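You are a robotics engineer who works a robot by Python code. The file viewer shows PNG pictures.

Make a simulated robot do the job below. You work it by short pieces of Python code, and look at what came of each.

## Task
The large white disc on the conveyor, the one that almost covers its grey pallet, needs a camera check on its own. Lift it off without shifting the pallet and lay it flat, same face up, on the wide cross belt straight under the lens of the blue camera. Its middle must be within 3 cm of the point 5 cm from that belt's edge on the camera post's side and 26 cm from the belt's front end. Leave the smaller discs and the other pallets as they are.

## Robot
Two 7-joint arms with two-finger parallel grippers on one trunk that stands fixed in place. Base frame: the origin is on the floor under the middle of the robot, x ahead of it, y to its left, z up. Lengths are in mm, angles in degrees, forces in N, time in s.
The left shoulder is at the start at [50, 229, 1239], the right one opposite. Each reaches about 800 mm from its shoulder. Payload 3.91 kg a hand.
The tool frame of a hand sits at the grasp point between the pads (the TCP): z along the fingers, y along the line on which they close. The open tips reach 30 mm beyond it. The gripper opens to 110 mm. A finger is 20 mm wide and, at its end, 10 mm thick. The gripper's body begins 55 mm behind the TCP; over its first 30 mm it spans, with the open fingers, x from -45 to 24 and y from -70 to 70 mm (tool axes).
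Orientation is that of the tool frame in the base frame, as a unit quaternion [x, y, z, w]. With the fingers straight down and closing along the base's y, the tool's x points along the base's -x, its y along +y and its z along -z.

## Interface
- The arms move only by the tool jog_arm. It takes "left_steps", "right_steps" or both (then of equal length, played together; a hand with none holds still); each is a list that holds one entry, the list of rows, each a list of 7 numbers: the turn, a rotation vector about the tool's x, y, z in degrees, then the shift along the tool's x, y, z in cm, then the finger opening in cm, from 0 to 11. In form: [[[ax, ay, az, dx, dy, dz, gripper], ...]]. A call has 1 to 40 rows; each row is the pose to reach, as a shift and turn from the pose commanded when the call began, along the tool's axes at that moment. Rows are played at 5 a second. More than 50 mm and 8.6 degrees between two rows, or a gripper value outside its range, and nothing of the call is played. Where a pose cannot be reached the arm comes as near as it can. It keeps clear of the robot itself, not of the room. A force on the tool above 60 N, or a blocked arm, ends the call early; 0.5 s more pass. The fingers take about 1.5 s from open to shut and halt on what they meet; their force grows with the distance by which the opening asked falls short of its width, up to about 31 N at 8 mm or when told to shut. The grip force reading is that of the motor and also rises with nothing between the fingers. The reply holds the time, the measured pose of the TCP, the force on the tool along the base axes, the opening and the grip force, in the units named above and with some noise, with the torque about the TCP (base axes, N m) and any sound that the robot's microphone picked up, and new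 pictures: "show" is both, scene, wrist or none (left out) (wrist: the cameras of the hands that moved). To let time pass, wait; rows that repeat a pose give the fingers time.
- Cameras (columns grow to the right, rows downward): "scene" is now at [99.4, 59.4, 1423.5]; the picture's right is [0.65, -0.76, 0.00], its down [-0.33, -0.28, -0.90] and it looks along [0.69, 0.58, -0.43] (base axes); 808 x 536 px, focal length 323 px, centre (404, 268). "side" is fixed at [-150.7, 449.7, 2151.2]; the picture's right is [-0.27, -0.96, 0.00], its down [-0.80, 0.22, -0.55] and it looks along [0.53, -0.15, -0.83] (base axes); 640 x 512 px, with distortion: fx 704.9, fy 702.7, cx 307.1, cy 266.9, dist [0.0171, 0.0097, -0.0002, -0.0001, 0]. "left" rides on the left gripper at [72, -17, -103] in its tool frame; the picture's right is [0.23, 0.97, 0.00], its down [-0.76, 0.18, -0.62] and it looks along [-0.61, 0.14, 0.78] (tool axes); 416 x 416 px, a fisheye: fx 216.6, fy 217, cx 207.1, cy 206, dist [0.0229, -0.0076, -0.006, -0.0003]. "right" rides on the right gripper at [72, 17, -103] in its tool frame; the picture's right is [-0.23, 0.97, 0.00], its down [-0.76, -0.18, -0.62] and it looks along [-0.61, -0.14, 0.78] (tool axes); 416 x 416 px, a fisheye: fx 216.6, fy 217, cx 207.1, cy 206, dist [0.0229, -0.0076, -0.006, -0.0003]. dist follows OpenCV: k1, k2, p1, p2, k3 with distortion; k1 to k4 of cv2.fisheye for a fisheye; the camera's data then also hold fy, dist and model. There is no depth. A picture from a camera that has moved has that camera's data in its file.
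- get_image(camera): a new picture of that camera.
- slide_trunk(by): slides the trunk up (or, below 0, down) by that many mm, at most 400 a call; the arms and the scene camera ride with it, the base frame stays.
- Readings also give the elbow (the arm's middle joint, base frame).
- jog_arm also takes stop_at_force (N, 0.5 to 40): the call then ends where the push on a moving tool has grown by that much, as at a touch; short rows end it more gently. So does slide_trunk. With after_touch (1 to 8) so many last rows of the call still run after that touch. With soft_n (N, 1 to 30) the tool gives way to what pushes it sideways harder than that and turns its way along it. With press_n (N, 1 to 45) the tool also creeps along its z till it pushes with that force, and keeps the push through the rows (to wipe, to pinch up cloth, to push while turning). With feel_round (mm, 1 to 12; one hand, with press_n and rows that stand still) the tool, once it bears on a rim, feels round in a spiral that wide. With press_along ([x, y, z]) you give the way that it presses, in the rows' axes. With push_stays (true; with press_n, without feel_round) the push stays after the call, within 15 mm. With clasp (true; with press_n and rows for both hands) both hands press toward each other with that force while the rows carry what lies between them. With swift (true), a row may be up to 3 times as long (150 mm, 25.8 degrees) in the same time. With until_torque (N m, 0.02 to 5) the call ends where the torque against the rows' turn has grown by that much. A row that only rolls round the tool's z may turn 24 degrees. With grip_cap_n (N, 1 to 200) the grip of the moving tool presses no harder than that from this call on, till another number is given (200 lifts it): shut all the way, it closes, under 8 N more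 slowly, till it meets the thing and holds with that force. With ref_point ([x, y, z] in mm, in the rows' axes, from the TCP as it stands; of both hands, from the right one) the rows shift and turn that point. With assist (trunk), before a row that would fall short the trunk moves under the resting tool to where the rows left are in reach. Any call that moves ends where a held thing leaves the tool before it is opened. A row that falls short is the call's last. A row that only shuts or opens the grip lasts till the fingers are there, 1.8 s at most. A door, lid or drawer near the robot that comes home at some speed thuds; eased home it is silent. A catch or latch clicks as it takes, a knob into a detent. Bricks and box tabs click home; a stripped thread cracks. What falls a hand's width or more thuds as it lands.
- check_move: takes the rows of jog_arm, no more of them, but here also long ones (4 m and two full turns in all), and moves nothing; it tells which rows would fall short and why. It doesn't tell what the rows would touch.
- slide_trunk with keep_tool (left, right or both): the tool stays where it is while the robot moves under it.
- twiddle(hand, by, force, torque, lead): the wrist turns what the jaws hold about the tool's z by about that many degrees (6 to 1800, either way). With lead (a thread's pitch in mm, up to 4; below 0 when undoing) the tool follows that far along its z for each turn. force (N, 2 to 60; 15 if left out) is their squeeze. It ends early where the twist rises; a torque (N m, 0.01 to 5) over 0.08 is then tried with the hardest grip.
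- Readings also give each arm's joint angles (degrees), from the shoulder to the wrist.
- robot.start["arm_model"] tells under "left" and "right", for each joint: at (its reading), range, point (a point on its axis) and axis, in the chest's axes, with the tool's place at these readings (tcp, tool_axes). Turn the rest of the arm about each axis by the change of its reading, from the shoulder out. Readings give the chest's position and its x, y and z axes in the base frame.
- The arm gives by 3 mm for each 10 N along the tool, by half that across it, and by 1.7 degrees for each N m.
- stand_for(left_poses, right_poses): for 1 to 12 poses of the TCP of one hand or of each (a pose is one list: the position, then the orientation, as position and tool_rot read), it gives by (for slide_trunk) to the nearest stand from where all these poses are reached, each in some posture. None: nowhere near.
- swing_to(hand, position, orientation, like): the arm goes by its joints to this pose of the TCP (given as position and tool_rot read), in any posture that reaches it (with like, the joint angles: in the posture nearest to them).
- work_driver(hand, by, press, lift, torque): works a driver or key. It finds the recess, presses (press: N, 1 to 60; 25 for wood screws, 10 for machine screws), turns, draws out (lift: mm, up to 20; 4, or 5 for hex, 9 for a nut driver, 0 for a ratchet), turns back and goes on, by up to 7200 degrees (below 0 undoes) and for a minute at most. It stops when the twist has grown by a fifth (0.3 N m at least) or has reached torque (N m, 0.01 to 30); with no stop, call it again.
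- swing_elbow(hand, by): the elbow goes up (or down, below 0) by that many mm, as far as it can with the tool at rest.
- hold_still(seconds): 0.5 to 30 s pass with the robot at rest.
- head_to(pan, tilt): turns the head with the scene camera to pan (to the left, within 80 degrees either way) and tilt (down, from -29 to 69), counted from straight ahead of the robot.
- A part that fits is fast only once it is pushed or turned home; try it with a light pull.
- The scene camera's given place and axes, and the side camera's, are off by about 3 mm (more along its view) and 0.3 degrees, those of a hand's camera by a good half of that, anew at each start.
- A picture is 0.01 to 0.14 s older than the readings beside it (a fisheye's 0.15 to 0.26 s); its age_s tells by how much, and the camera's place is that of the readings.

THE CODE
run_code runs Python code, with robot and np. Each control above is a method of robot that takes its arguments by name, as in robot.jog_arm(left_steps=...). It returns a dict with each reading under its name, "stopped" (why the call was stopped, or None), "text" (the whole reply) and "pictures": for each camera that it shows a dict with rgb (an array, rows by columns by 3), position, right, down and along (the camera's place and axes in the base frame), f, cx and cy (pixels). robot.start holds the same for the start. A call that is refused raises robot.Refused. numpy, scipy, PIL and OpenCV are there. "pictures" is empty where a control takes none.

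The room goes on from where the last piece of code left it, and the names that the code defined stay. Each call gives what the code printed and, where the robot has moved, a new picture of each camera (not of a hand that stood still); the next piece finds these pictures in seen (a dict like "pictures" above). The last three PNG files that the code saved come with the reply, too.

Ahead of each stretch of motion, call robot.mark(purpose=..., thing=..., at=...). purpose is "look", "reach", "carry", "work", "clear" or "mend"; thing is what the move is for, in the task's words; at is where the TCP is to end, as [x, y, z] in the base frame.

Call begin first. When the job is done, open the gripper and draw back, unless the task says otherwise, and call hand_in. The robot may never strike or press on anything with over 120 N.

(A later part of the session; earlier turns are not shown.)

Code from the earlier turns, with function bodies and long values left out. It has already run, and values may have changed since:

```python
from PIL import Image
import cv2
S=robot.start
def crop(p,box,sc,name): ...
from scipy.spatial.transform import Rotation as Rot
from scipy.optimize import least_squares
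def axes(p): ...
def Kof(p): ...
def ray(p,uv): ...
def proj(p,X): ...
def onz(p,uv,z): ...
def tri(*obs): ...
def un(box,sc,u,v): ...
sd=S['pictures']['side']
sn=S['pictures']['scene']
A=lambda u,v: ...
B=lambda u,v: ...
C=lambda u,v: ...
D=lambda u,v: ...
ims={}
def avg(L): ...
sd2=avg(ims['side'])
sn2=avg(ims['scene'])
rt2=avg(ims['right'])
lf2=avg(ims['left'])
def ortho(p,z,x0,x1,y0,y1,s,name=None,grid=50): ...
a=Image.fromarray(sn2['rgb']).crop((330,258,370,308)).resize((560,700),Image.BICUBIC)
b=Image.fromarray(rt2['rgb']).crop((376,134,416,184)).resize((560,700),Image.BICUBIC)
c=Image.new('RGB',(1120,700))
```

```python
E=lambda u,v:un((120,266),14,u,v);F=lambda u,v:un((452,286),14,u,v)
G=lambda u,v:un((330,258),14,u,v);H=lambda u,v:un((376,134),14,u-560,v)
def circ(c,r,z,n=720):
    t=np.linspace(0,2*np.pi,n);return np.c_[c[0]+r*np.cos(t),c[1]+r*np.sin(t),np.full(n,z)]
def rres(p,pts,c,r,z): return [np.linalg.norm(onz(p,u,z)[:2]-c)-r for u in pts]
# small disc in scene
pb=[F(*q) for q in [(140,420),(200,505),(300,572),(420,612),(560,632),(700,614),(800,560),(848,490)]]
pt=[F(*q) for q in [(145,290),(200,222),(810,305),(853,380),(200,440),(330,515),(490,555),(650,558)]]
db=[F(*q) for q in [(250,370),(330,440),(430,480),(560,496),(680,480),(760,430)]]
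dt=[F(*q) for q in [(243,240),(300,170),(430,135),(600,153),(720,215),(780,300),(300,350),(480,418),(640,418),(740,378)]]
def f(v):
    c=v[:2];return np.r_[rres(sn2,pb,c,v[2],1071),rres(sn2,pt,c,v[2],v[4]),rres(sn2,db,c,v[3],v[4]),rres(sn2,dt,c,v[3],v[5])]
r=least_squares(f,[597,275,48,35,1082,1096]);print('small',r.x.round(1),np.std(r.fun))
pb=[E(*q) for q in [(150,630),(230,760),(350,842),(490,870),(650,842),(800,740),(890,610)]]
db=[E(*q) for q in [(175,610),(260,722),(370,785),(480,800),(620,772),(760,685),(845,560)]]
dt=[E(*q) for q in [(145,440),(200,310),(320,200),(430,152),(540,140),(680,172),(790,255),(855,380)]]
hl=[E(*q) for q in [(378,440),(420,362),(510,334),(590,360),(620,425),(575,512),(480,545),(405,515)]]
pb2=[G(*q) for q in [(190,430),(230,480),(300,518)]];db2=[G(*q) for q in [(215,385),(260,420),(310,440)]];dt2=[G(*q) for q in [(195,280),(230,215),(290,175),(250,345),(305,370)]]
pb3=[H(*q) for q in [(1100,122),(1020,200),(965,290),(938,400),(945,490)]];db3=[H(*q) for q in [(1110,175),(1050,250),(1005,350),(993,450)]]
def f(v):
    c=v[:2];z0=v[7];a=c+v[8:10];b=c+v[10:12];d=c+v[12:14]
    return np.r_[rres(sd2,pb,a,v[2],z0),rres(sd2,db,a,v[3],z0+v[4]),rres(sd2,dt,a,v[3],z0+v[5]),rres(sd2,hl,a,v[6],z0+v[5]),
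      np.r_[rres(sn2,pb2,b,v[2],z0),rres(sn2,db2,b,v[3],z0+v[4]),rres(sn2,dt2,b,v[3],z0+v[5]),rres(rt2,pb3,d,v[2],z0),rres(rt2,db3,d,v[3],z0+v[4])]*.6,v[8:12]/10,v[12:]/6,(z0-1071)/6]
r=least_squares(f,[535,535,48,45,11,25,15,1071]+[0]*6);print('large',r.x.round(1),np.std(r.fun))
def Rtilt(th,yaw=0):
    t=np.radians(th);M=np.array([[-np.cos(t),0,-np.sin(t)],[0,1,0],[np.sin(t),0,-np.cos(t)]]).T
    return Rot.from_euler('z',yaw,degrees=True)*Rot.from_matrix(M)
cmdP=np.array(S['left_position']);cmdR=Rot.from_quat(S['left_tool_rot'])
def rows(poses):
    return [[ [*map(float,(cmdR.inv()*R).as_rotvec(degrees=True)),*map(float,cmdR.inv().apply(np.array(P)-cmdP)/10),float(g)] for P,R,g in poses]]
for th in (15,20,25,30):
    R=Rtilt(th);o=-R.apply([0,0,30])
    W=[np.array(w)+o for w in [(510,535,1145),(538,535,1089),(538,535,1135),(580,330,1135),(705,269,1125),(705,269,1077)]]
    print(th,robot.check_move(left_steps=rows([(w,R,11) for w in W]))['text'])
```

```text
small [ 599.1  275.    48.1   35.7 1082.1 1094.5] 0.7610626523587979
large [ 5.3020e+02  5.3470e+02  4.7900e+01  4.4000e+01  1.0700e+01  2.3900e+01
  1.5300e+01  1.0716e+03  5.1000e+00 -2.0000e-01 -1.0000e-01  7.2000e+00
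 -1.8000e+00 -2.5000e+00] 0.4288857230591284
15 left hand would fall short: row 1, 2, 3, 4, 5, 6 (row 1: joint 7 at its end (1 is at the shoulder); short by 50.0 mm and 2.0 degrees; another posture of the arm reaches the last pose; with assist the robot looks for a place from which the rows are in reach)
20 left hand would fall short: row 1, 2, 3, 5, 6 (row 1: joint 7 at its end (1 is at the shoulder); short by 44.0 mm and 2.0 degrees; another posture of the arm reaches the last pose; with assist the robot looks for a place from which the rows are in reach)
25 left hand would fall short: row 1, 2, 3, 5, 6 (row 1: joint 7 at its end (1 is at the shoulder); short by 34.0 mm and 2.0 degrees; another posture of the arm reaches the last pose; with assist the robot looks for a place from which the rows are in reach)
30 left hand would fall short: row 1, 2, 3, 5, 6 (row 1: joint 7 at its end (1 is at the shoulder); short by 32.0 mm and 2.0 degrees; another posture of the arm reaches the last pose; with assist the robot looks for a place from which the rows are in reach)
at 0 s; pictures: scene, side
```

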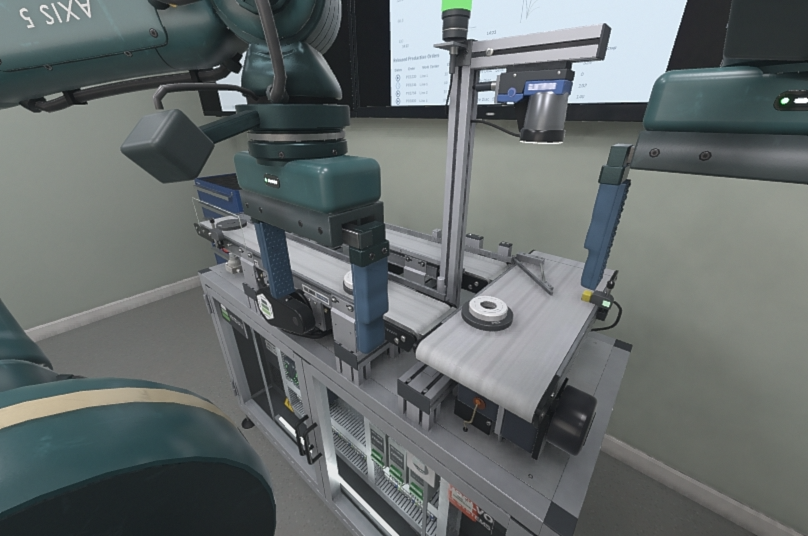

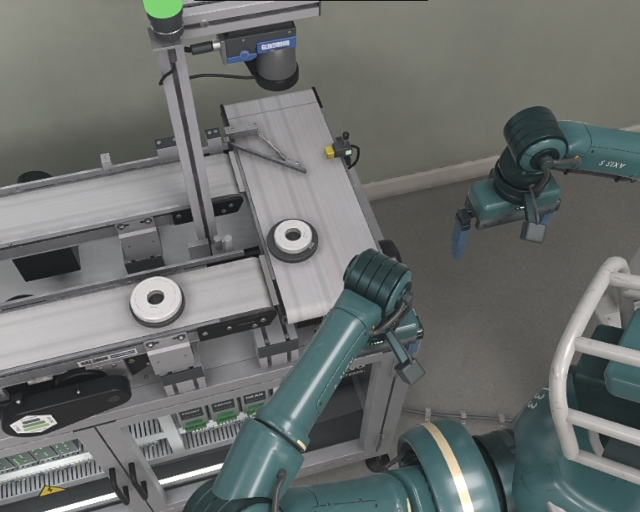

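```python
AM=S['arm_model']['left'];chest=np.array(S['chest position'])
def fk(q):
    R=Rot.identity();t=np.zeros(3);pts=[]
    for i in range(7):
        p=np.array(AM['point'][i]);a=np.array(AM['axis'][i]);a=a/np.linalg.norm(a)
        pts.append(R.apply(p)+t+chest)
        Ri=Rot.from_rotvec(a*np.radians(q[i]-AM['at'][i]))
        t=t+R.apply(p-Ri.apply(p));R=R*Ri
    return R.apply(AM['tcp'])+t+chest,R*Rot.from_matrix(np.array(AM['tool_axes']).T),np.array(pts)
lo,hi=np.array(AM['range']).T
def ik(P,R,q0):
    def f(q):
        p,r,_=fk(q);return np.r_[p-P,(r*R.inv()).as_rotvec(degrees=True)*4,(q-q0)*.02]
    s=least_squares(f,np.clip(q0,lo+.1,hi-.1),bounds=(lo,hi));return s.x,np.linalg.norm(s.fun[:6])
q0=np.array(S['left_joint angles'])
for th in (25,30):
  for y1,y2 in [(30,0),(30,15),(30,30),(45,20),(45,30),(-30,-30),(180,180),(150,150)]:
    s=1 if abs(y1)<90 else -1
    R1=Rtilt(s*th,y1);R2=Rtilt(s*th,y2)
    W=[((510,535,1145),R1),((533,535,1089),R1),((533,535,1135),R1),((580,330,1135),R2),((705,269,1125),R2),((705,269,1077),R2)]
    if s<0: W=[((380,400,1230),Rtilt(-10,y1/2))]+W
    PS=[(np.array(w)-R.apply([0,0,30]),R,11) for w,R in W]
    print(th,y1,y2,robot.check_move(left_steps=rows(PS))['text'])
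```

```text
25 30 0 left hand would fall short: row 5, 6 (row 5: joint 1, 2 at its end (1 is at the shoulder); short by 32.0 mm and 0.0 degrees; another posture of the arm reaches the last pose; with assist the robot looks for a place from which the rows are in reach)
25 30 15 left hand would fall short: row 5, 6 (row 5: joint 1, 2 at its end (1 is at the shoulder); short by 44.0 mm and 0.0 degrees; another posture of the arm reaches the last pose; with assist the robot looks for a place from which the rows are in reach)
25 30 30 left hand would fall short: row 5, 6 (row 5: joint 1, 2 at its end (1 is at the shoulder); short by 62.0 mm and 0.0 degrees; another posture of the arm reaches the last pose; with assist the robot looks for a place from which the rows are in reach)
25 45 20 left hand would fall short: row 5, 6 (row 5: joint 1, 2 at its end (1 is at the shoulder); short by 50.0 mm and 0.0 degrees; another posture of the arm reaches the last pose; with assist the robot looks for a place from which the rows are in reach)
25 45 30 left hand would fall short: row 5, 6 (row 5: joint 1, 2 at its end (1 is at the shoulder); short by 62.0 mm and 0.0 degrees; another posture of the arm reaches the last pose; with assist the robot looks for a place from which the rows are in reach)
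25 -30 -30 left hand would fall short: row 1, 2, 3, 4, 5, 6 (row 1: joint 7 at its end (1 is at the shoulder); short by 176.0 mm and 17.0 degrees; another posture of the arm reaches the last pose; with assist the robot looks for a place from which the rows are in reach)
25 180 180 left hand would fall short: row 2, 3, 4, 5, 6, 7 (row 2: joint 6, 7 at its end (1 is at the shoulder); short by 122.0 mm and 168.0 degrees; another posture of the arm reaches the last pose; with assist the robot looks for a place from which the rows are in reach)
25 150 150 left hand would fall short: row 6, 7 (row 6: joint 1, 2 at its end (1 is at the shoulder); short by 32.0 mm and 0.0 degrees; another posture of the arm reaches the last pose; with assist the robot looks for a place from which the rows are in reach)
30 30 0 left hand would fall short: row 5, 6 (row 5: joint 1, 2 at its end (1 is at the shoulder); short by 17.0 mm and 0.0 degrees; another posture of the arm reaches the last pose; with assist the robot looks for a place from which the rows are in reach)
30 30 15 left hand would fall short: row 5, 6 (row 5: joint 1, 2 at its end (1 is at the shoulder); short by 31.0 mm and 0.0 degrees; another posture of the arm reaches the last pose; with assist the robot looks for a place from which the rows are in reach)
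30 30 30 left hand would fall short: row 5, 6 (row 5: joint 1, 2 at its end (1 is at the shoulder); short by 53.0 mm and 0.0 degrees; another posture of the arm reaches the last pose; with assist the robot looks for a place from which the rows are in reach)
30 45 20 left hand would fall short: row 5, 6 (row 5: joint 1, 2 at its end (1 is at the shoulder); short by 38.0 mm and 0.0 degrees; another posture of the arm reaches the last pose; with assist the robot looks for a place from which the rows are in reach)
30 45 30 left hand would fall short: row 5, 6 (row 5: joint 1, 2 at its end (1 is at the shoulder); short by 53.0 mm and 0.0 degrees; another posture of the arm reaches the last pose; with assist the robot looks for a place from which the rows are in reach)
30 -30 -30 left hand would fall short: row 1, 2, 3, 4, 5, 6 (row 1: joint 7 at its end (1 is at the shoulder); short by 176.0 mm and 18.0 degrees; another posture of the arm reaches the last pose; with assist the robot looks for a place from which the rows are in reach)
30 180 180 left hand would fall short: row 2, 3, 4, 5, 6, 7 (row 2: joint 7 at its end (1 is at the shoulder); short by 121.0 mm and 167.0 degrees; another posture of the arm reaches the last pose; with assist the robot looks for a place from which the rows are in reach)
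30 150 150 left hand would fall short: row 6, 7 (row 6: joint 1, 2 at its end (1 is at the shoulder); short by 16.0 mm and 0.0 degrees; another posture of the arm reaches the last pose; with assist the robot looks for a place from which the rows are in reach)
at 0 s; pictures: scene, side
```

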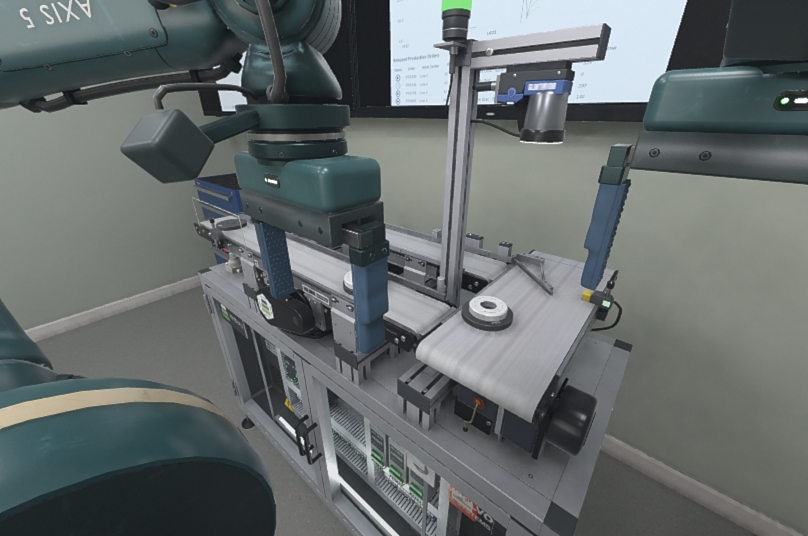

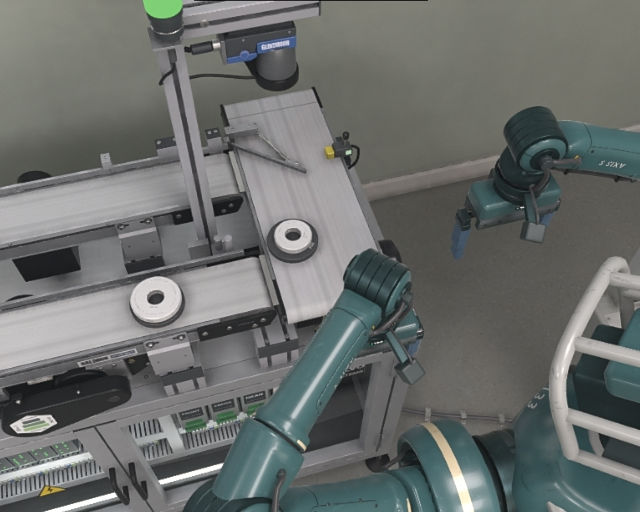

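```python
np.set_printoptions(suppress=True,precision=1,linewidth=160)
def tcp(tip,R): return np.array(tip,float)-R.apply([0,0,30])
for th in (25,30,35):
  for seed in ([-40,125,90,70,-60,80,-140],[120,50,-80,60,-60,80,-140]):
    for nm,tip,yaws in (('pick',(533,535,1089),(15,30)),('place',(705,269,1077),(-10,0,10))):
      for yw in yaws:
        R=Rtilt(th,yw);q,e=ik(tcp(tip,R),R,np.array(seed,float));pts=fk(q)[2]
        print(th,nm,yw,q,'err',round(e,1),'elbow',pts[3],'wrist',pts[5])
```

```text
25 pick 15 [ -62.9  105.4   64.8   82.2  -92.7   68.7 -157.2] err 0.0 elbow [ 143.   523.4 1275.9] wrist [ 443.2  510.9 1288.4]
25 pick 30 [ -62.3  107.8   63.2   83.7  -98.3   71.7 -137.8] err 0.0 elbow [ 153.4  519.1 1281.9] wrist [ 452.5  488.5 1288.4]
25 place -10 [ -66.   147.    50.    64.8  -66.3   48.4 -166.1] err 27.7 elbow [ 300.5  385.5 1335.4] wrist [ 581.3  295.9 1275.6]
25 place 0 [ -66.   147.    51.4   66.9  -73.6   49.9 -151. ] err 30.8 elbow [ 300.5  385.2 1335.8] wrist [ 577.1  283.4 1275.8]
25 place 10 [ -66.   147.    52.6   68.9  -79.8   52.2 -137. ] err 36.4 elbow [ 300.5  385.  1336.1] wrist [ 572.8  272.4 1276.3]
25 pick 15 [ 104.9   75.6  -99.6   82.2  -96.4   72.1 -157.5] err 0.0 elbow [ 144.2  524.7 1259.6] wrist [ 443.2  510.9 1288.4]
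25 pick 30 [ 105.7   73.4 -101.1   83.7 -102.3   75.4 -138.5] err 0.0 elbow [ 154.6  520.9 1263.4] wrist [ 452.5  488.5 1288.4]
25 place -10 [  98.5   30.5 -100.8   51.3  -85.    65.  -168.9] err 0.0 elbow [ 324.9  369.7 1275.2] wrist [ 613.4  285.1 1276.4]
25 place 0 [  99.7   29.3 -103.3   52.6  -88.3   65.4 -155.5] err 0.0 elbow [ 326.8  364.2 1280.4] wrist [ 612.   269.  1276.4]
25 place 10 [ 100.5   27.3 -105.3   52.4  -90.9   67.  -143.2] err 0.0 elbow [ 330.6  354.7 1284.6] wrist [ 613.4  252.8 1276.4]
30 pick 15 [ -63.   102.    65.1   87.2  -97.2   64.5 -154.3] err 0.0 elbow [ 127.1  528.9 1267.7] wrist [ 426.8  506.5 1279.5]
30 pick 30 [ -62.7  104.9   63.8   88.9 -104.4   68.7 -133.8] err 0.0 elbow [ 140.4  524.4 1274.6] wrist [ 437.8  480.  1279.5]
30 place -10 [ -66.   147.    48.8   66.   -67.9   43.8 -164.2] err 15.7 elbow [ 300.5  385.7 1335. ] wrist [ 578.9  294.4 1267.2]
30 place 0 [ -66.   147.    50.5   68.7  -77.6   46.  -147.1] err 19.6 elbow [ 300.5  385.4 1335.5] wrist [ 573.4  278.9 1267.4]
30 place 10 [ -66.   147.    51.9   71.   -85.2   49.2 -132. ] err 26.8 elbow [ 300.5  385.1 1335.9] wrist [ 568.   265.6 1268. ]
30 pick 15 [ 103.9   78.8  -99.    87.2  -99.9   67.3 -154.7] err 0.0 elbow [ 128.1  529.7 1254. ] wrist [ 426.8  506.5 1279.5]
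30 pick 30 [ 104.5   76.2 -100.3   88.9 -107.5   72.  -134.8] err 0.0 elbow [ 141.3  525.7 1257.9] wrist [ 437.8  480.  1279.5]
30 place -10 [  98.5   34.7 -101.1   59.1  -88.7   59.2 -164.2] err 0.0 elbow [ 313.8  389.9 1273.3] wrist [ 596.7  288.1 1267.5]
30 place 0 [  99.9   33.2 -103.7   60.5  -93.4   60.4 -149.7] err 0.0 elbow [ 317.   383.  1279.6] wrist [ 595.   269.  1267.5]
30 place 10 [ 100.8   30.8 -105.8   60.3  -97.    62.8 -136.7] err 0.0 elbow [ 322.3  371.8 1284.5] wrist [ 596.7  249.9 1267.5]
35 pick 15 [ -63.5   98.8   65.4   91.7 -102.1   60.1 -151.2] err 0.0 elbow [ 112.2  533.1 1259.6] wrist [ 411.1  502.3 1269.2]
35 pick 30 [ -63.5  102.2   64.4   93.7 -110.8   65.9 -129.7] err 0.0 elbow [ 128.4  528.6 1267.3] wrist [ 423.7  471.9 1269.2]
35 place -10 [ -66.   147.    47.3   67.4  -70.2   38.7 -161.5] err 4.5 elbow [ 300.5  386.  1334.6] wrist [ 575.7  292.8 1257.3]
35 place 0 [ -66.   147.    49.3   70.6  -82.8   41.9 -141.9] err 9.5 elbow [ 300.5  385.6 1335.2] wrist [ 568.8  274.1 1257.5]
35 place 10 [ -66.   147.    51.    73.4  -91.8   46.3 -125.9] err 18.2 elbow [ 300.5  385.3 1335.7] wrist [ 562.1  258.7 1258.2]
35 pick 15 [ 102.7   81.9  -98.7   91.7 -103.9   62.2 -151.8] err 0.0 elbow [ 112.7  533.5 1248.9] wrist [ 411.1  502.3 1269.2]
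35 pick 30 [ 103.1   78.7  -99.7   93.7 -113.    68.7 -130.8] err 0.0 elbow [ 129.1  529.5 1252.9] wrist [ 423.7  471.9 1269.2]
35 place -10 [  98.1   38.4 -101.2   65.6  -93.3   53.7 -159.5] err 0.0 elbow [ 303.4  406.5 1270. ] wrist [ 580.7  290.9 1257.2]
35 place 0 [  99.5   36.5 -103.7   67.1  -99.7   55.9 -143.9] err 0.0 elbow [ 308.1  398.4 1276.3] wrist [ 578.8  269.  1257.2]
35 place 10 [ 100.4   33.8 -105.6   66.8 -104.2   59.6 -130.4] err 0.0 elbow [ 315.1  385.8 1281.4] wrist [ 580.7  247.1 1257.2]
at 0 s; pictures: none, as the robot has not moved
```

```python
TH=25;YAW=20
R1=Rtilt(TH,YAW);u=np.array([np.cos(np.radians(YAW)),np.sin(np.radians(YAW)),0])
tipg=np.array([531,535,1089.])+3*u
hover=tcp(tipg,R1)+np.array([0,0,42])-14*u
qh,e=ik(hover,R1,np.array([120,50,-80,60,-60,80,-140.]));print(hover,qh,e)
for s in np.linspace(0,1,11):
    q=q0+(qh-q0)*s;p,r,pts=fk(q)
    print(round(s,1),'tcp',p,'tips',p+r.apply([0,60,30]),p+r.apply([0,-60,30]),'cam',p+r.apply([85,-17,-120]),'elbow',pts[3],'wrist',pts[5])
print(robot.stand_for(left_poses=[[*hover,*R1.as_quat()],[*tcp((705,269,1077),Rtilt(TH,0)),*Rtilt(TH,0).as_quat()]])['text'])
```

```text
[ 508.7  526.9 1158.2] [ 109.5   75.9  -97.5   84.7  -98.3   79.9 -151.3] 0.008083849994820898
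0.0 tcp [ 235.1  262.9 1292.1] tips [ 235.2  322.9 1262.1] [ 235.1  202.9 1262.1] cam [ 150.1  246.  1412.1] elbow [  32.   477.1 1424.6] wrist [ 235.1  262.9 1482.1]
0.1 tcp [ 263.   304.2 1300.1] tips [ 259.5  360.5 1263.8] [ 273.8  242.1 1277.1] cam [ 166.8  287.9 1411.4] elbow [  11.   494.2 1395.6] wrist [ 240.1  322.6 1487.8]
0.2 tcp [ 287.5  348.7 1299.2] tips [ 281.7  400.9 1257.4] [ 306.9  286.5 1283.4] cam [ 183.   331.3 1402.6] elbow [  -0.7  508.9 1363.6] wrist [ 244.4  380.5 1481.4]
0.3 tcp [ 310.8  391.3 1288.1] tips [ 303.7  439.7 1242.1] [ 336.6  330.1 1278.5] cam [ 200.8  372.1 1385.3] elbow [  -2.9  521.  1331.2] wrist [ 251.8  432.1 1464. ]
0.4 tcp [ 335.4  427.9 1268. ] tips [ 327.5  473.2 1219.2] [ 365.5  368.2 1262.9] cam [ 222.3  406.3 1361. ] elbow [   4.1  530.1 1301. ] wrist [ 265.4  473.6 1438.6]
0.5 tcp [ 362.7  456.  1241.9] tips [ 354.1  499.7 1191.7] [ 395.4  397.5 1239.1] cam [ 248.1  431.7 1332.4] elbow [  19.   536.2 1275.4] wrist [ 286.1  502.7 1409.4]
0.6 tcp [ 392.5  475.3 1213.8] tips [ 383.5  519.2 1163.9] [ 426.6  417.6 1210.9] cam [ 277.6  447.7 1302.9] elbow [  40.2  539.3 1256.6] wrist [ 313.3  518.9 1380.9]
0.7 tcp [ 423.8  487.9 1187.7] tips [ 414.5  534.1 1139.9] [ 458.1  430.6 1182.1] cam [ 309.1  455.7 1275.6] elbow [  65.5  539.6 1245.9] wrist [ 344.6  523.4 1356.7]
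0.8 tcp [ 454.8  497.7 1167.5] tips [ 445.5  547.9 1124. ] [ 488.7  440.8 1156.8] cam [ 340.5  458.9 1253.2] elbow [  92.3  537.1 1244.2] wrist [ 377.   519.1 1339.5]
0.9 tcp [ 483.7  509.3 1156.6] tips [ 474.8  564.6 1119.8] [ 516.8  453.8 1138.5] cam [ 369.5  461.2 1237.6] elbow [ 118.1  532.2 1251.5] wrist [ 407.4  509.6 1330.6]
1.0 tcp [ 508.8  526.9 1158.2] tips [ 500.1  587.6 1131. ] [ 541.2  474.9 1131. ] cam [ 394.5  467.2 1231. ] elbow [ 140.4  525.2 1267.3] wrist [ 433.3  499.4 1330.4]
by: 0.0
at 0 s; pictures: scene, side
```

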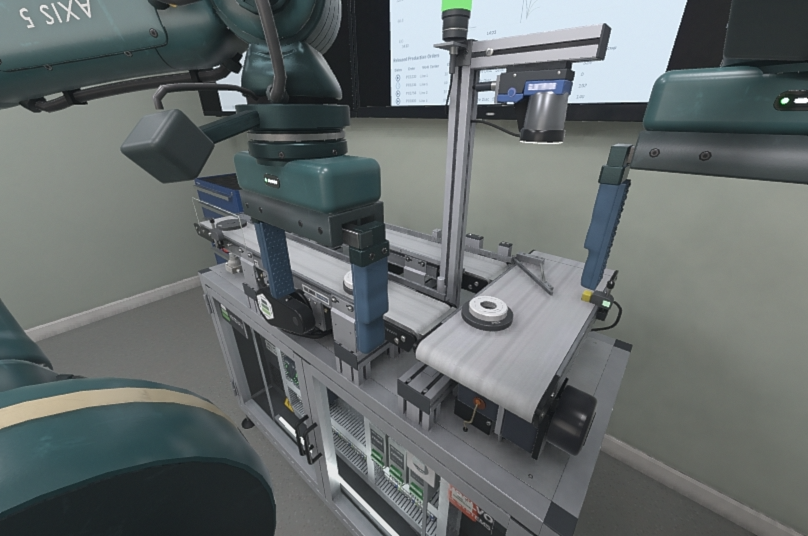

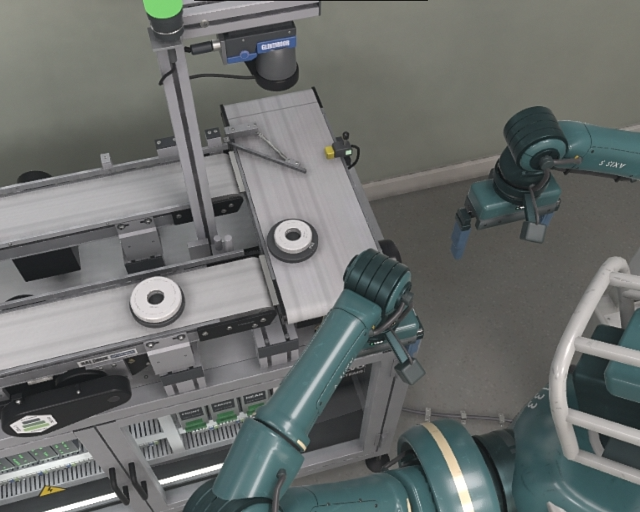

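```python
hover=tcp(tipg,R1)+np.array([0,0,58])-18*u
qh,e=ik(hover,R1,qh)
robot.mark(purpose="reach",thing="large white disc",at=[float(v) for v in tcp(tipg,R1)])
r=robot.swing_to(hand='left',position=[float(v) for v in hover],orientation=[float(v) for v in R1.as_quat()],like=[float(v) for v in qh])
print(hover,R1.as_quat().round(4).tolist());print(r['text'])
rh=r
def snap(c,n=4): return avg([robot.get_image(camera=c)['pictures'][c] for i in range(n)])
```

```text
[ 505.   525.5 1174.2] [-0.1695, 0.9615, 0.0376, 0.2132]
time: 4.1
left_position: [505.6, 525.5, 1174.3]
left_tool_rot: [-0.167, 0.962, 0.038, 0.214]
left_contact_force: [0.1, -0.5, 0.0]
left_moment: [0.0, 0.01, 0.03]
left_finger_gap: 109.7
left_grasp_force: 0.0
left_joint angles: [109.0, 75.7, -93.7, 84.6, -98.8, 83.1, -151.9]
left_elbow: [142.1, 524.6, 1268.2]
right_position: [351.4, 28.2, 1338.3]
right_tool_rot: [0.0, 1.0, 0.0, 0.0]
right_contact_force: [0.3, 0.8, -0.7]
right_moment: [0.01, -0.02, 0.01]
right_finger_gap: 110.1
right_grasp_force: 0.0
right_joint angles: [123.3, 6.6, -75.6, 80.5, -58.1, 110.8, -95.8]
right_elbow: [305.1, -245.0, 1411.2]
trunk travel left (down, up): [-459.0, 44.0]
chest position: [-0.6, -0.3, 1237.0]
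chest axes: [[1.0, 0.0, 0.0], [0.0, 1.0, -0.0001], [0.0, 0.0001, 1.0]]
head pan, tilt: [40.3, 25.8]
at 4 s; pictures: scene, left, side
```

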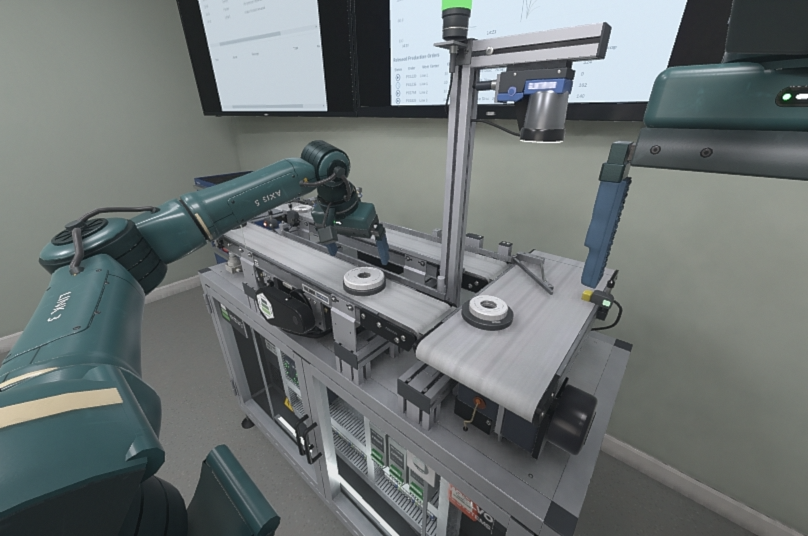

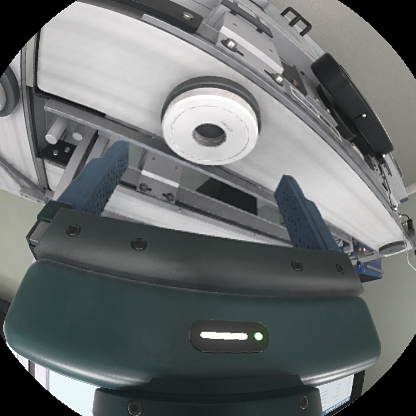

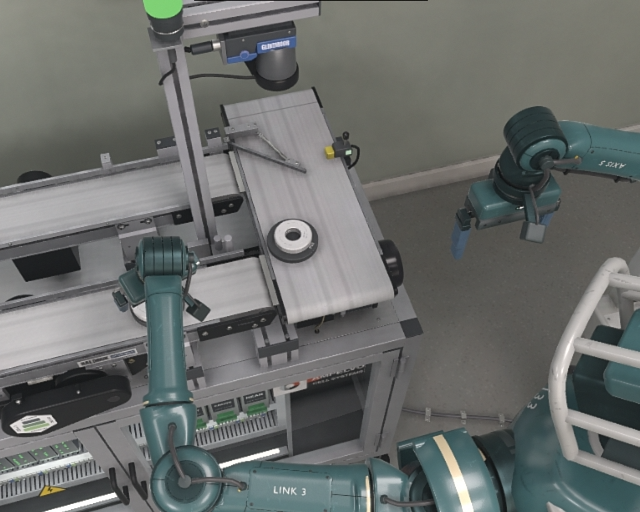

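```python
lf3=snap('left');sn3=snap('scene');sd3=snap('side')
print(lf3['position'],sn3['position'])
crop(lf3,(150,65,270,175),9,'a.png')
a=Image.fromarray(sn3['rgb']).crop((320,225,400,305)).resize((800,800),Image.BICUBIC)
b=Image.fromarray(sn3['rgb']).crop((275,180,325,260)).resize((500,800),Image.BICUBIC)
c=Image.new('RGB',(1300,800));c.paste(a,(0,0));c.paste(b,(800,0));c.save('b.png')
def overlay(p,box,sc,curves,name):
    im=np.array(Image.fromarray(p['rgb']).crop(box).resize(((box[2]-box[0])*sc,(box[3]-box[1])*sc),Image.BICUBIC))
    for X,col in curves:
        uv=(proj(p,X)-box[:2]+.5)*sc-.5;cv2.polylines(im,[uv.round().astype(np.int32)],False,col,1,cv2.LINE_AA)
    Image.fromarray(im).save(name)
def fingers(r,g=None):
    P=np.array(r['left_position']);R=Rot.from_quat(r['left_tool_rot']);g=r['left_finger_gap'] if g is None else g;o=[]
    for s in (1,-1):
        k=np.array([[10,s*g/2,-30],[10,s*g/2,30],[-10,s*g/2,30],[-10,s*g/2,-30]])
        k=np.vstack([np.linspace(k[i],k[i+1],10) for i in range(3)]);o.append((P+R.apply(k),(255,0,0)))
    return o
overlay(lf3,(50,100,350,270),4,fingers(rh),'c.png')
```

```text
[ 408.1  471.5 1236. ] [  99.4   59.5 1422. ]
at 4 s; pictures: a.png, b.png, c.png
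```

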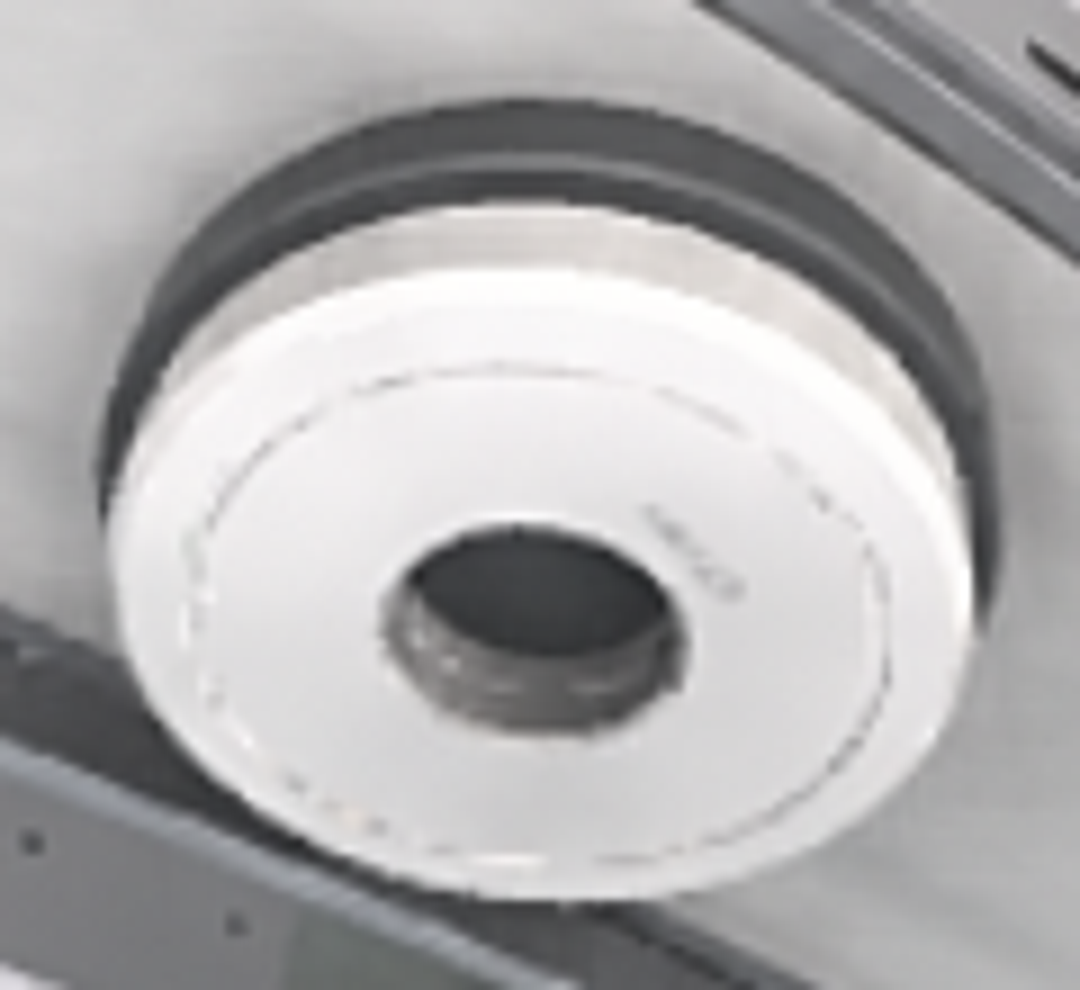

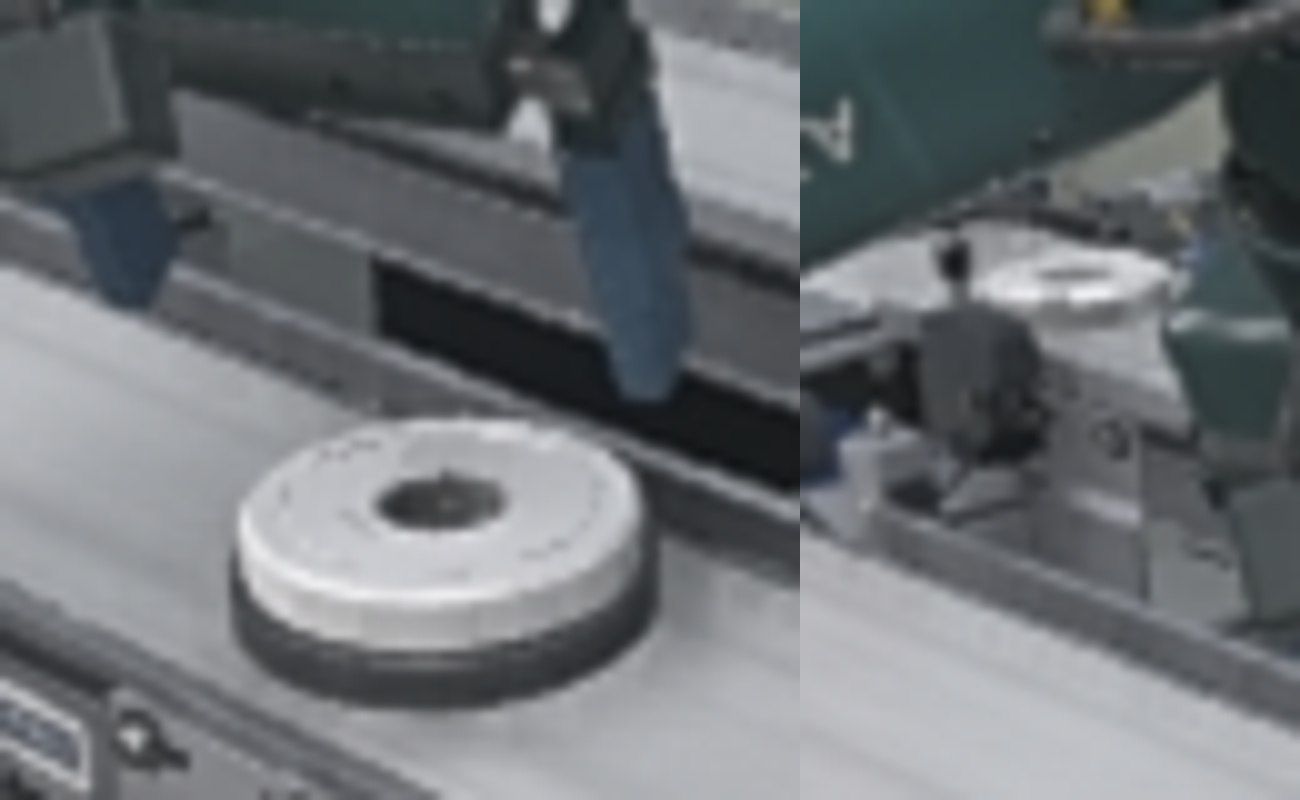

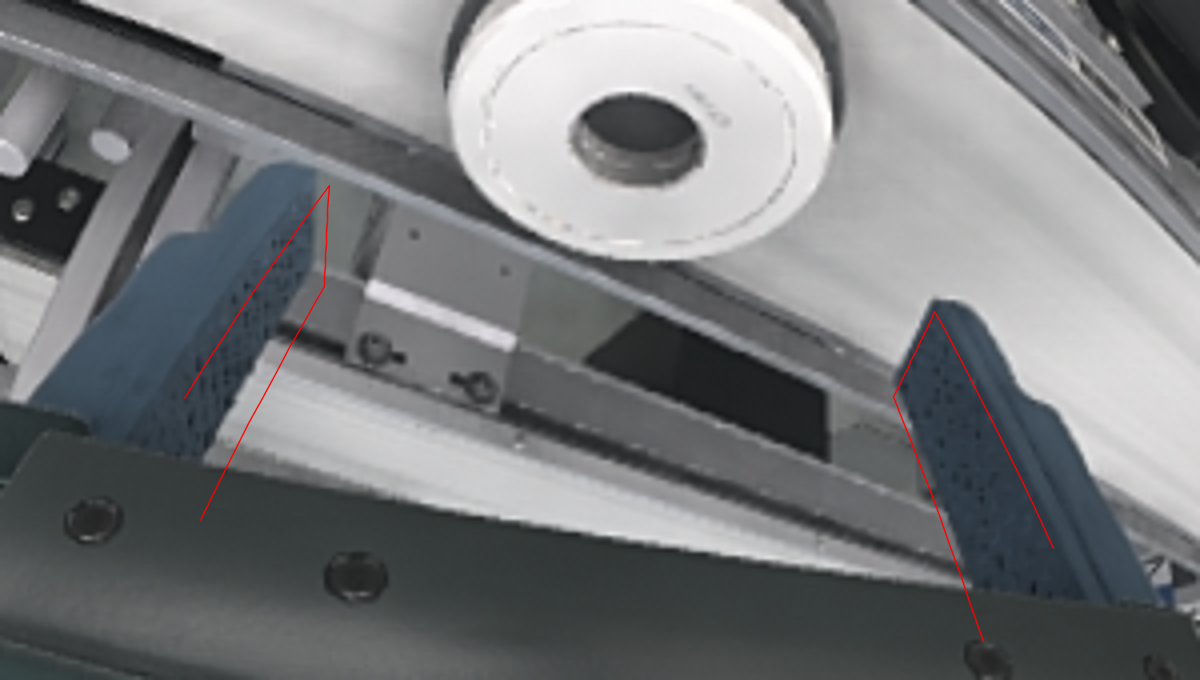

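```python
print('rear disc width',np.linalg.norm(onz(sn3,(292.3,207.5),1082)-onz(sn3,(312.3,207),1082)))
lfa=avg([lf2,lf3])
def two(p1,b1,p2,b2,sc,name):
    I=[Image.fromarray(p['rgb']).crop(b).resize(((b[2]-b[0])*sc,(b[3]-b[1])*sc),Image.BICUBIC) for p,b in ((p1,b1),(p2,b2))]
    c=Image.new('RGB',(I[0].width+I[1].width,max(i.height for i in I)));c.paste(I[0],(0,0));c.paste(I[1],(I[0].width,0));c.save(name)
two(lf2,(80,130,140,225),lf2,(265,165,325,260),10,'a.png')
two(lf3,(80,130,140,225),lf3,(265,165,325,260),10,'b.png')
crop(lfa,(50,200,370,300),4,'c.png')
P=np.array(rh['left_position']);R=Rot.from_quat(rh['left_tool_rot'])
print(R.inv().apply(lf3['position']-P),(R.inv().as_matrix()@axes(lf3)).T.round(3).tolist())
P=np.array(S['left_position']);R=Rot.from_quat(S['left_tool_rot'])
print(R.inv().apply(lf2['position']-P),(R.inv().as_matrix()@axes(lf2)).T.round(3).tolist())
```

```text
rear disc width 77.54813707795941
[  73.4  -17.8 -102.6] [[0.227, 0.974, -0.002], [-0.764, 0.177, -0.621], [-0.604, 0.143, 0.784]]
[  73.2  -16.1 -104.4] [[0.226, 0.974, 0.002], [-0.762, 0.178, -0.623], [-0.607, 0.139, 0.782]]
at 4 s; pictures: a.png, b.png, c.png
```

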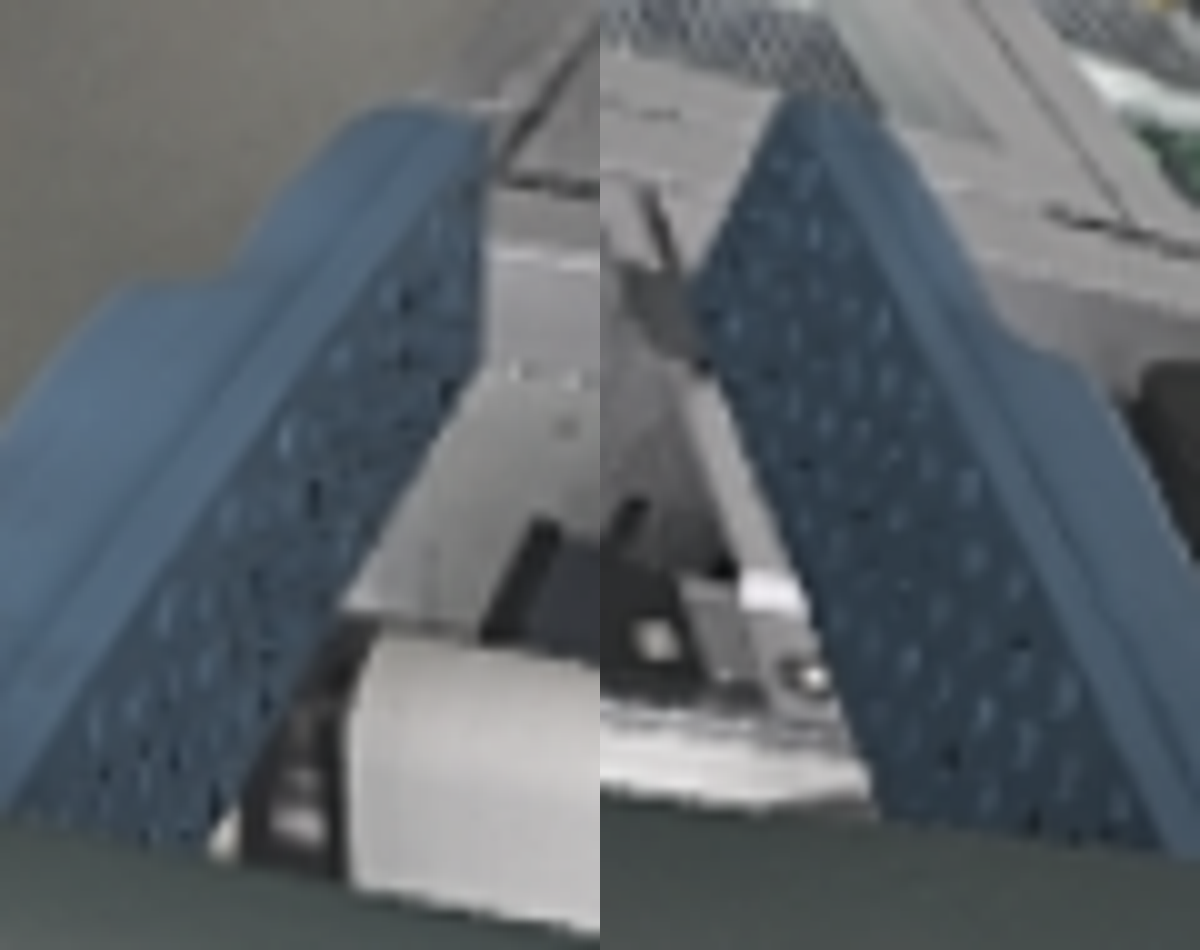

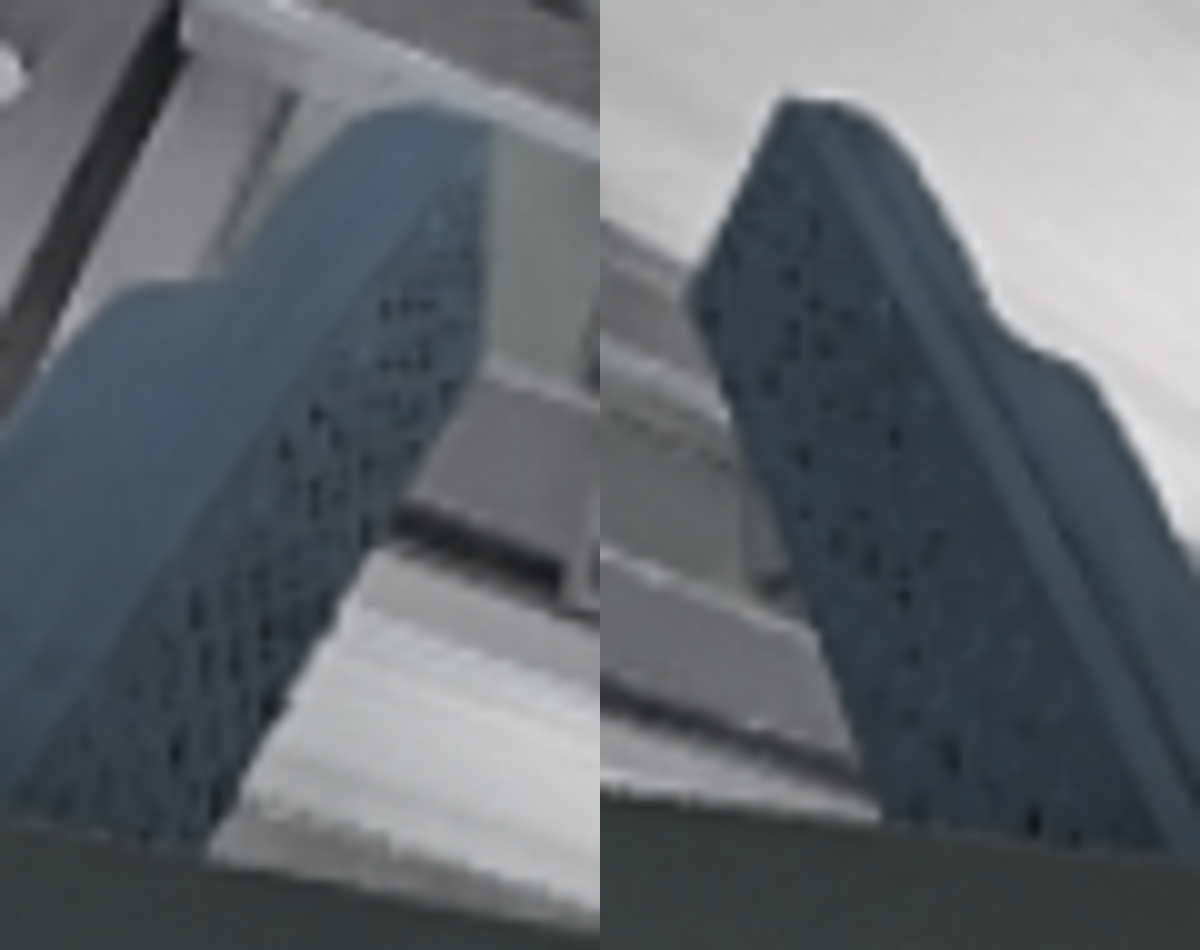

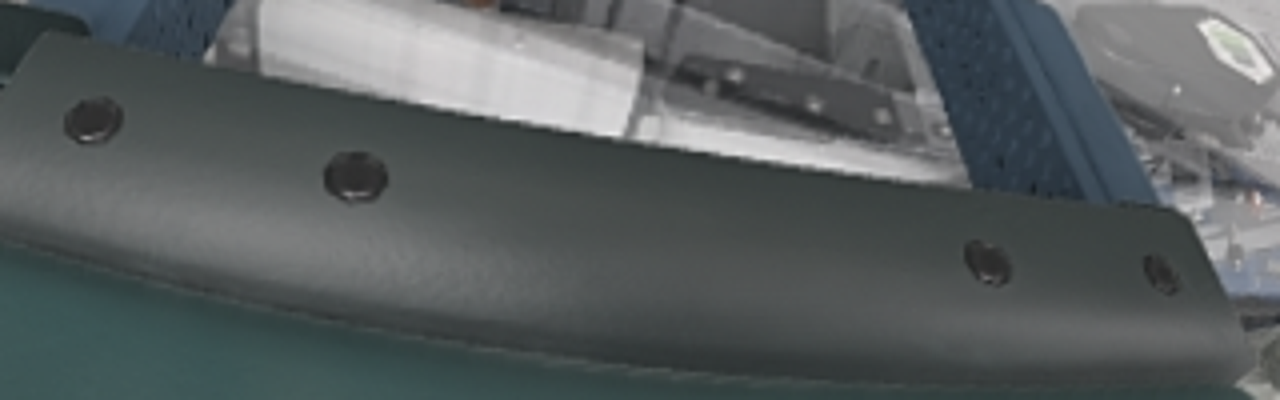

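```python
U1=lambda u,v:un((80,130),10,u,v);U2=lambda u,v:un((265,165),10,u-600,v);U3=lambda u,v:un((50,200),4,u,v)
cor=[U1(492,121),U1(481,360),U2(783,96),U2(688,297)]
scr=[U3(93,120),U3(355,176),U3(988,263),U3(1162,273)]
M0=np.array([[0.2266,0.974,0],[-0.763,0.1775,-0.622],[-0.606,0.141,0.783]]).T
def camt(v):
    M=Rot.from_rotvec(np.radians(v[3:6])).as_matrix()@M0
    p=dict(lf3);p.update(position=np.array([73.3,-17,-103.5])+v[:3],right=M[:,0],down=M[:,1],along=M[:,2]);return p
def fcal(v):
    p=camt(v);w,g,zt,sx,sz,y1,y2=v[6:13]
    X=[[w,-g,zt],[-w,-g,zt],[w,g,zt],[-w,g,zt],[sx,-y1,sz],[sx,-y2,sz],[sx,y2,sz],[sx,y1,sz]]
    e=[]
    for uv,sx_,sy in ((U1(208,855),-1,-1),(U2(880,818),-1,1),(U1(10,810),1,-1),(U2(1168,850),1,1)):
        d=ray(p,uv);Q=p['position']+d*(sy*g-p['position'][1])/d[1];e.append((Q[0]-sx_*w)/1.5)
    return np.r_[(proj(p,X)-np.array(cor+scr)).ravel()/.4,v[:3]/2,v[3:6]/.2,(w-10)/.5,(g-55)/.7,(zt-30)/.5,e]
rc=least_squares(fcal,[0]*6+[10,55,30,20,-62,50,30]);print(rc.x.round(2).tolist(),rc.fun)
def camw(v,P,R,rgb=None):
    p=camt(v)
    for k in('right','down','along'):p[k]=R.apply(p[k])
    p['position']=P+R.apply(p['position'])
    if rgb is not None:p['rgb']=rgb
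    return p
L=lambda u,v:un((150,65),9,u,v);N=lambda u,v:un((320,225),10,u,v)
lpb=[L(*q) for q in [(140,330),(200,222),(300,148),(420,107),(540,97),(680,122),(800,180),(900,265),(965,360)]]
ldb=[L(*q) for q in [(165,385),(230,303),(320,243),(420,210),(530,201),(650,218),(760,265),(860,345),(925,425)]]
ldt=[L(*q) for q in [(120,630),(175,735),(260,820),(380,876),(500,898),(620,898),(740,873),(850,815),(935,725)]]
lhl=[L(*q) for q in [(385,610),(430,548),(520,523),(620,548),(686,630),(660,700),(560,738),(440,705)]]
lhb=[L(*q) for q in [(440,618),(500,650),(570,657),(640,638)]]
npb=[N(*q) for q in [(245,650),(310,692),(410,708),(520,693),(610,650),(650,600)]]
ndb=[N(*q) for q in [(250,595),(310,636),(410,652),(510,640),(600,603)]]
ndt=[N(*q) for q in [(245,505),(300,453),(380,423),(470,416),(560,430),(625,470)]]
Ph=np.array(rh['left_position']);Rh=Rot.from_quat(rh['left_tool_rot'])
def f(v):
    c=v[:2];z0=v[7];cv_=v[17:]
    def sh(p,o):q=dict(p);q['position']=p['position']+o;return q
    a=sh(sd2,v[8:11]);b=sh(sn3,v[11:14]);d=sh(rt2,v[14:17]);l=camw(cv_,Ph,Rh)
    zt=z0+v[5];zp=z0+v[4]
    return np.r_[np.r_[rres(a,pb,c,v[2],z0),rres(a,db,c,v[3],zp),rres(a,dt,c,v[3],zt-.7),rres(a,hl,c,v[6],zt)]/.8,
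      np.r_[rres(b,npb,c,v[2],z0),rres(b,ndb,c,v[3],zp),rres(b,ndt,c,v[3],zt-.7),rres(d,pb3,c,v[2],z0),rres(d,db3,c,v[3],zp)]/1.5,
      np.r_[rres(l,lpb,c,v[2],z0),rres(l,ldb,c,v[3],zp),rres(l,ldt,c,v[3],zt-.7),rres(l,lhl,c,v[6],zt),rres(l,lhb,c,v[6],zp)]/.6,
      v[8:11]/6,v[11:14]/4.5,v[14:17]/3,fcal(cv_)]
rf=least_squares(f,np.r_[531,535,48,44,11,24,15,1071,np.zeros(9),rc.x]);print(rf.x,np.std(rf.fun))
print('sd',np.sqrt(np.diag(np.linalg.inv(rf.jac.T@rf.jac)))[:8])
v=rf.x;CV=v[17:]
def disc_curves(v): return [(circ(v[:2],v[2],v[7]),(255,0,0)),(circ(v[:2],v[2],v[7]+v[4]),(255,255,0)),(circ(v[:2],v[3],v[7]+v[4]),(0,255,0)),(circ(v[:2],v[3],v[7]+v[5]),(0,0,255)),(circ(v[:2],v[6],v[7]+v[5]),(0,0,255))]
overlay(camw(CV,Ph,Rh),(150,65,270,175),8,disc_curves(v),'a.png')
q=dict(sn3);q['position']=sn3['position']+v[11:14]
overlay(q,(320,225,400,305),10,disc_curves(v)+fingers(rh),'b.png')
```

```text
[-2.3, 0.86, 0.26, -0.12, -0.09, -0.06, 9.43, 55.64, 29.98, 23.94, -64.79, 44.81, 24.58] [ 0.3  0.3  0.2  0.6  0.2 -0.5 -0.3 -0.   0.1 -0.1 -0.  -0.1 -0.  -0.4  0.   0.7 -1.1  0.4  0.1 -0.6 -0.5 -0.3 -1.1  0.9 -0.  -0.8 -0.4 -0.4  0.2]
[ 535.4  537.3   47.8   43.8   11.6   24.9   15.4 1070.1    1.     2.9   -2.4    5.7   -5.4   -1.6    4.     0.2    3.2   -2.5    0.7   -0.6   -0.1    0.1
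   -0.1    9.5   55.9   30.    23.6  -65.2   45.1   24.7] 0.759994492046945
sd [1.3 0.7 0.4 0.3 0.6 0.6 0.2 1.5]
at 4 s; pictures: a.png, b.png
```

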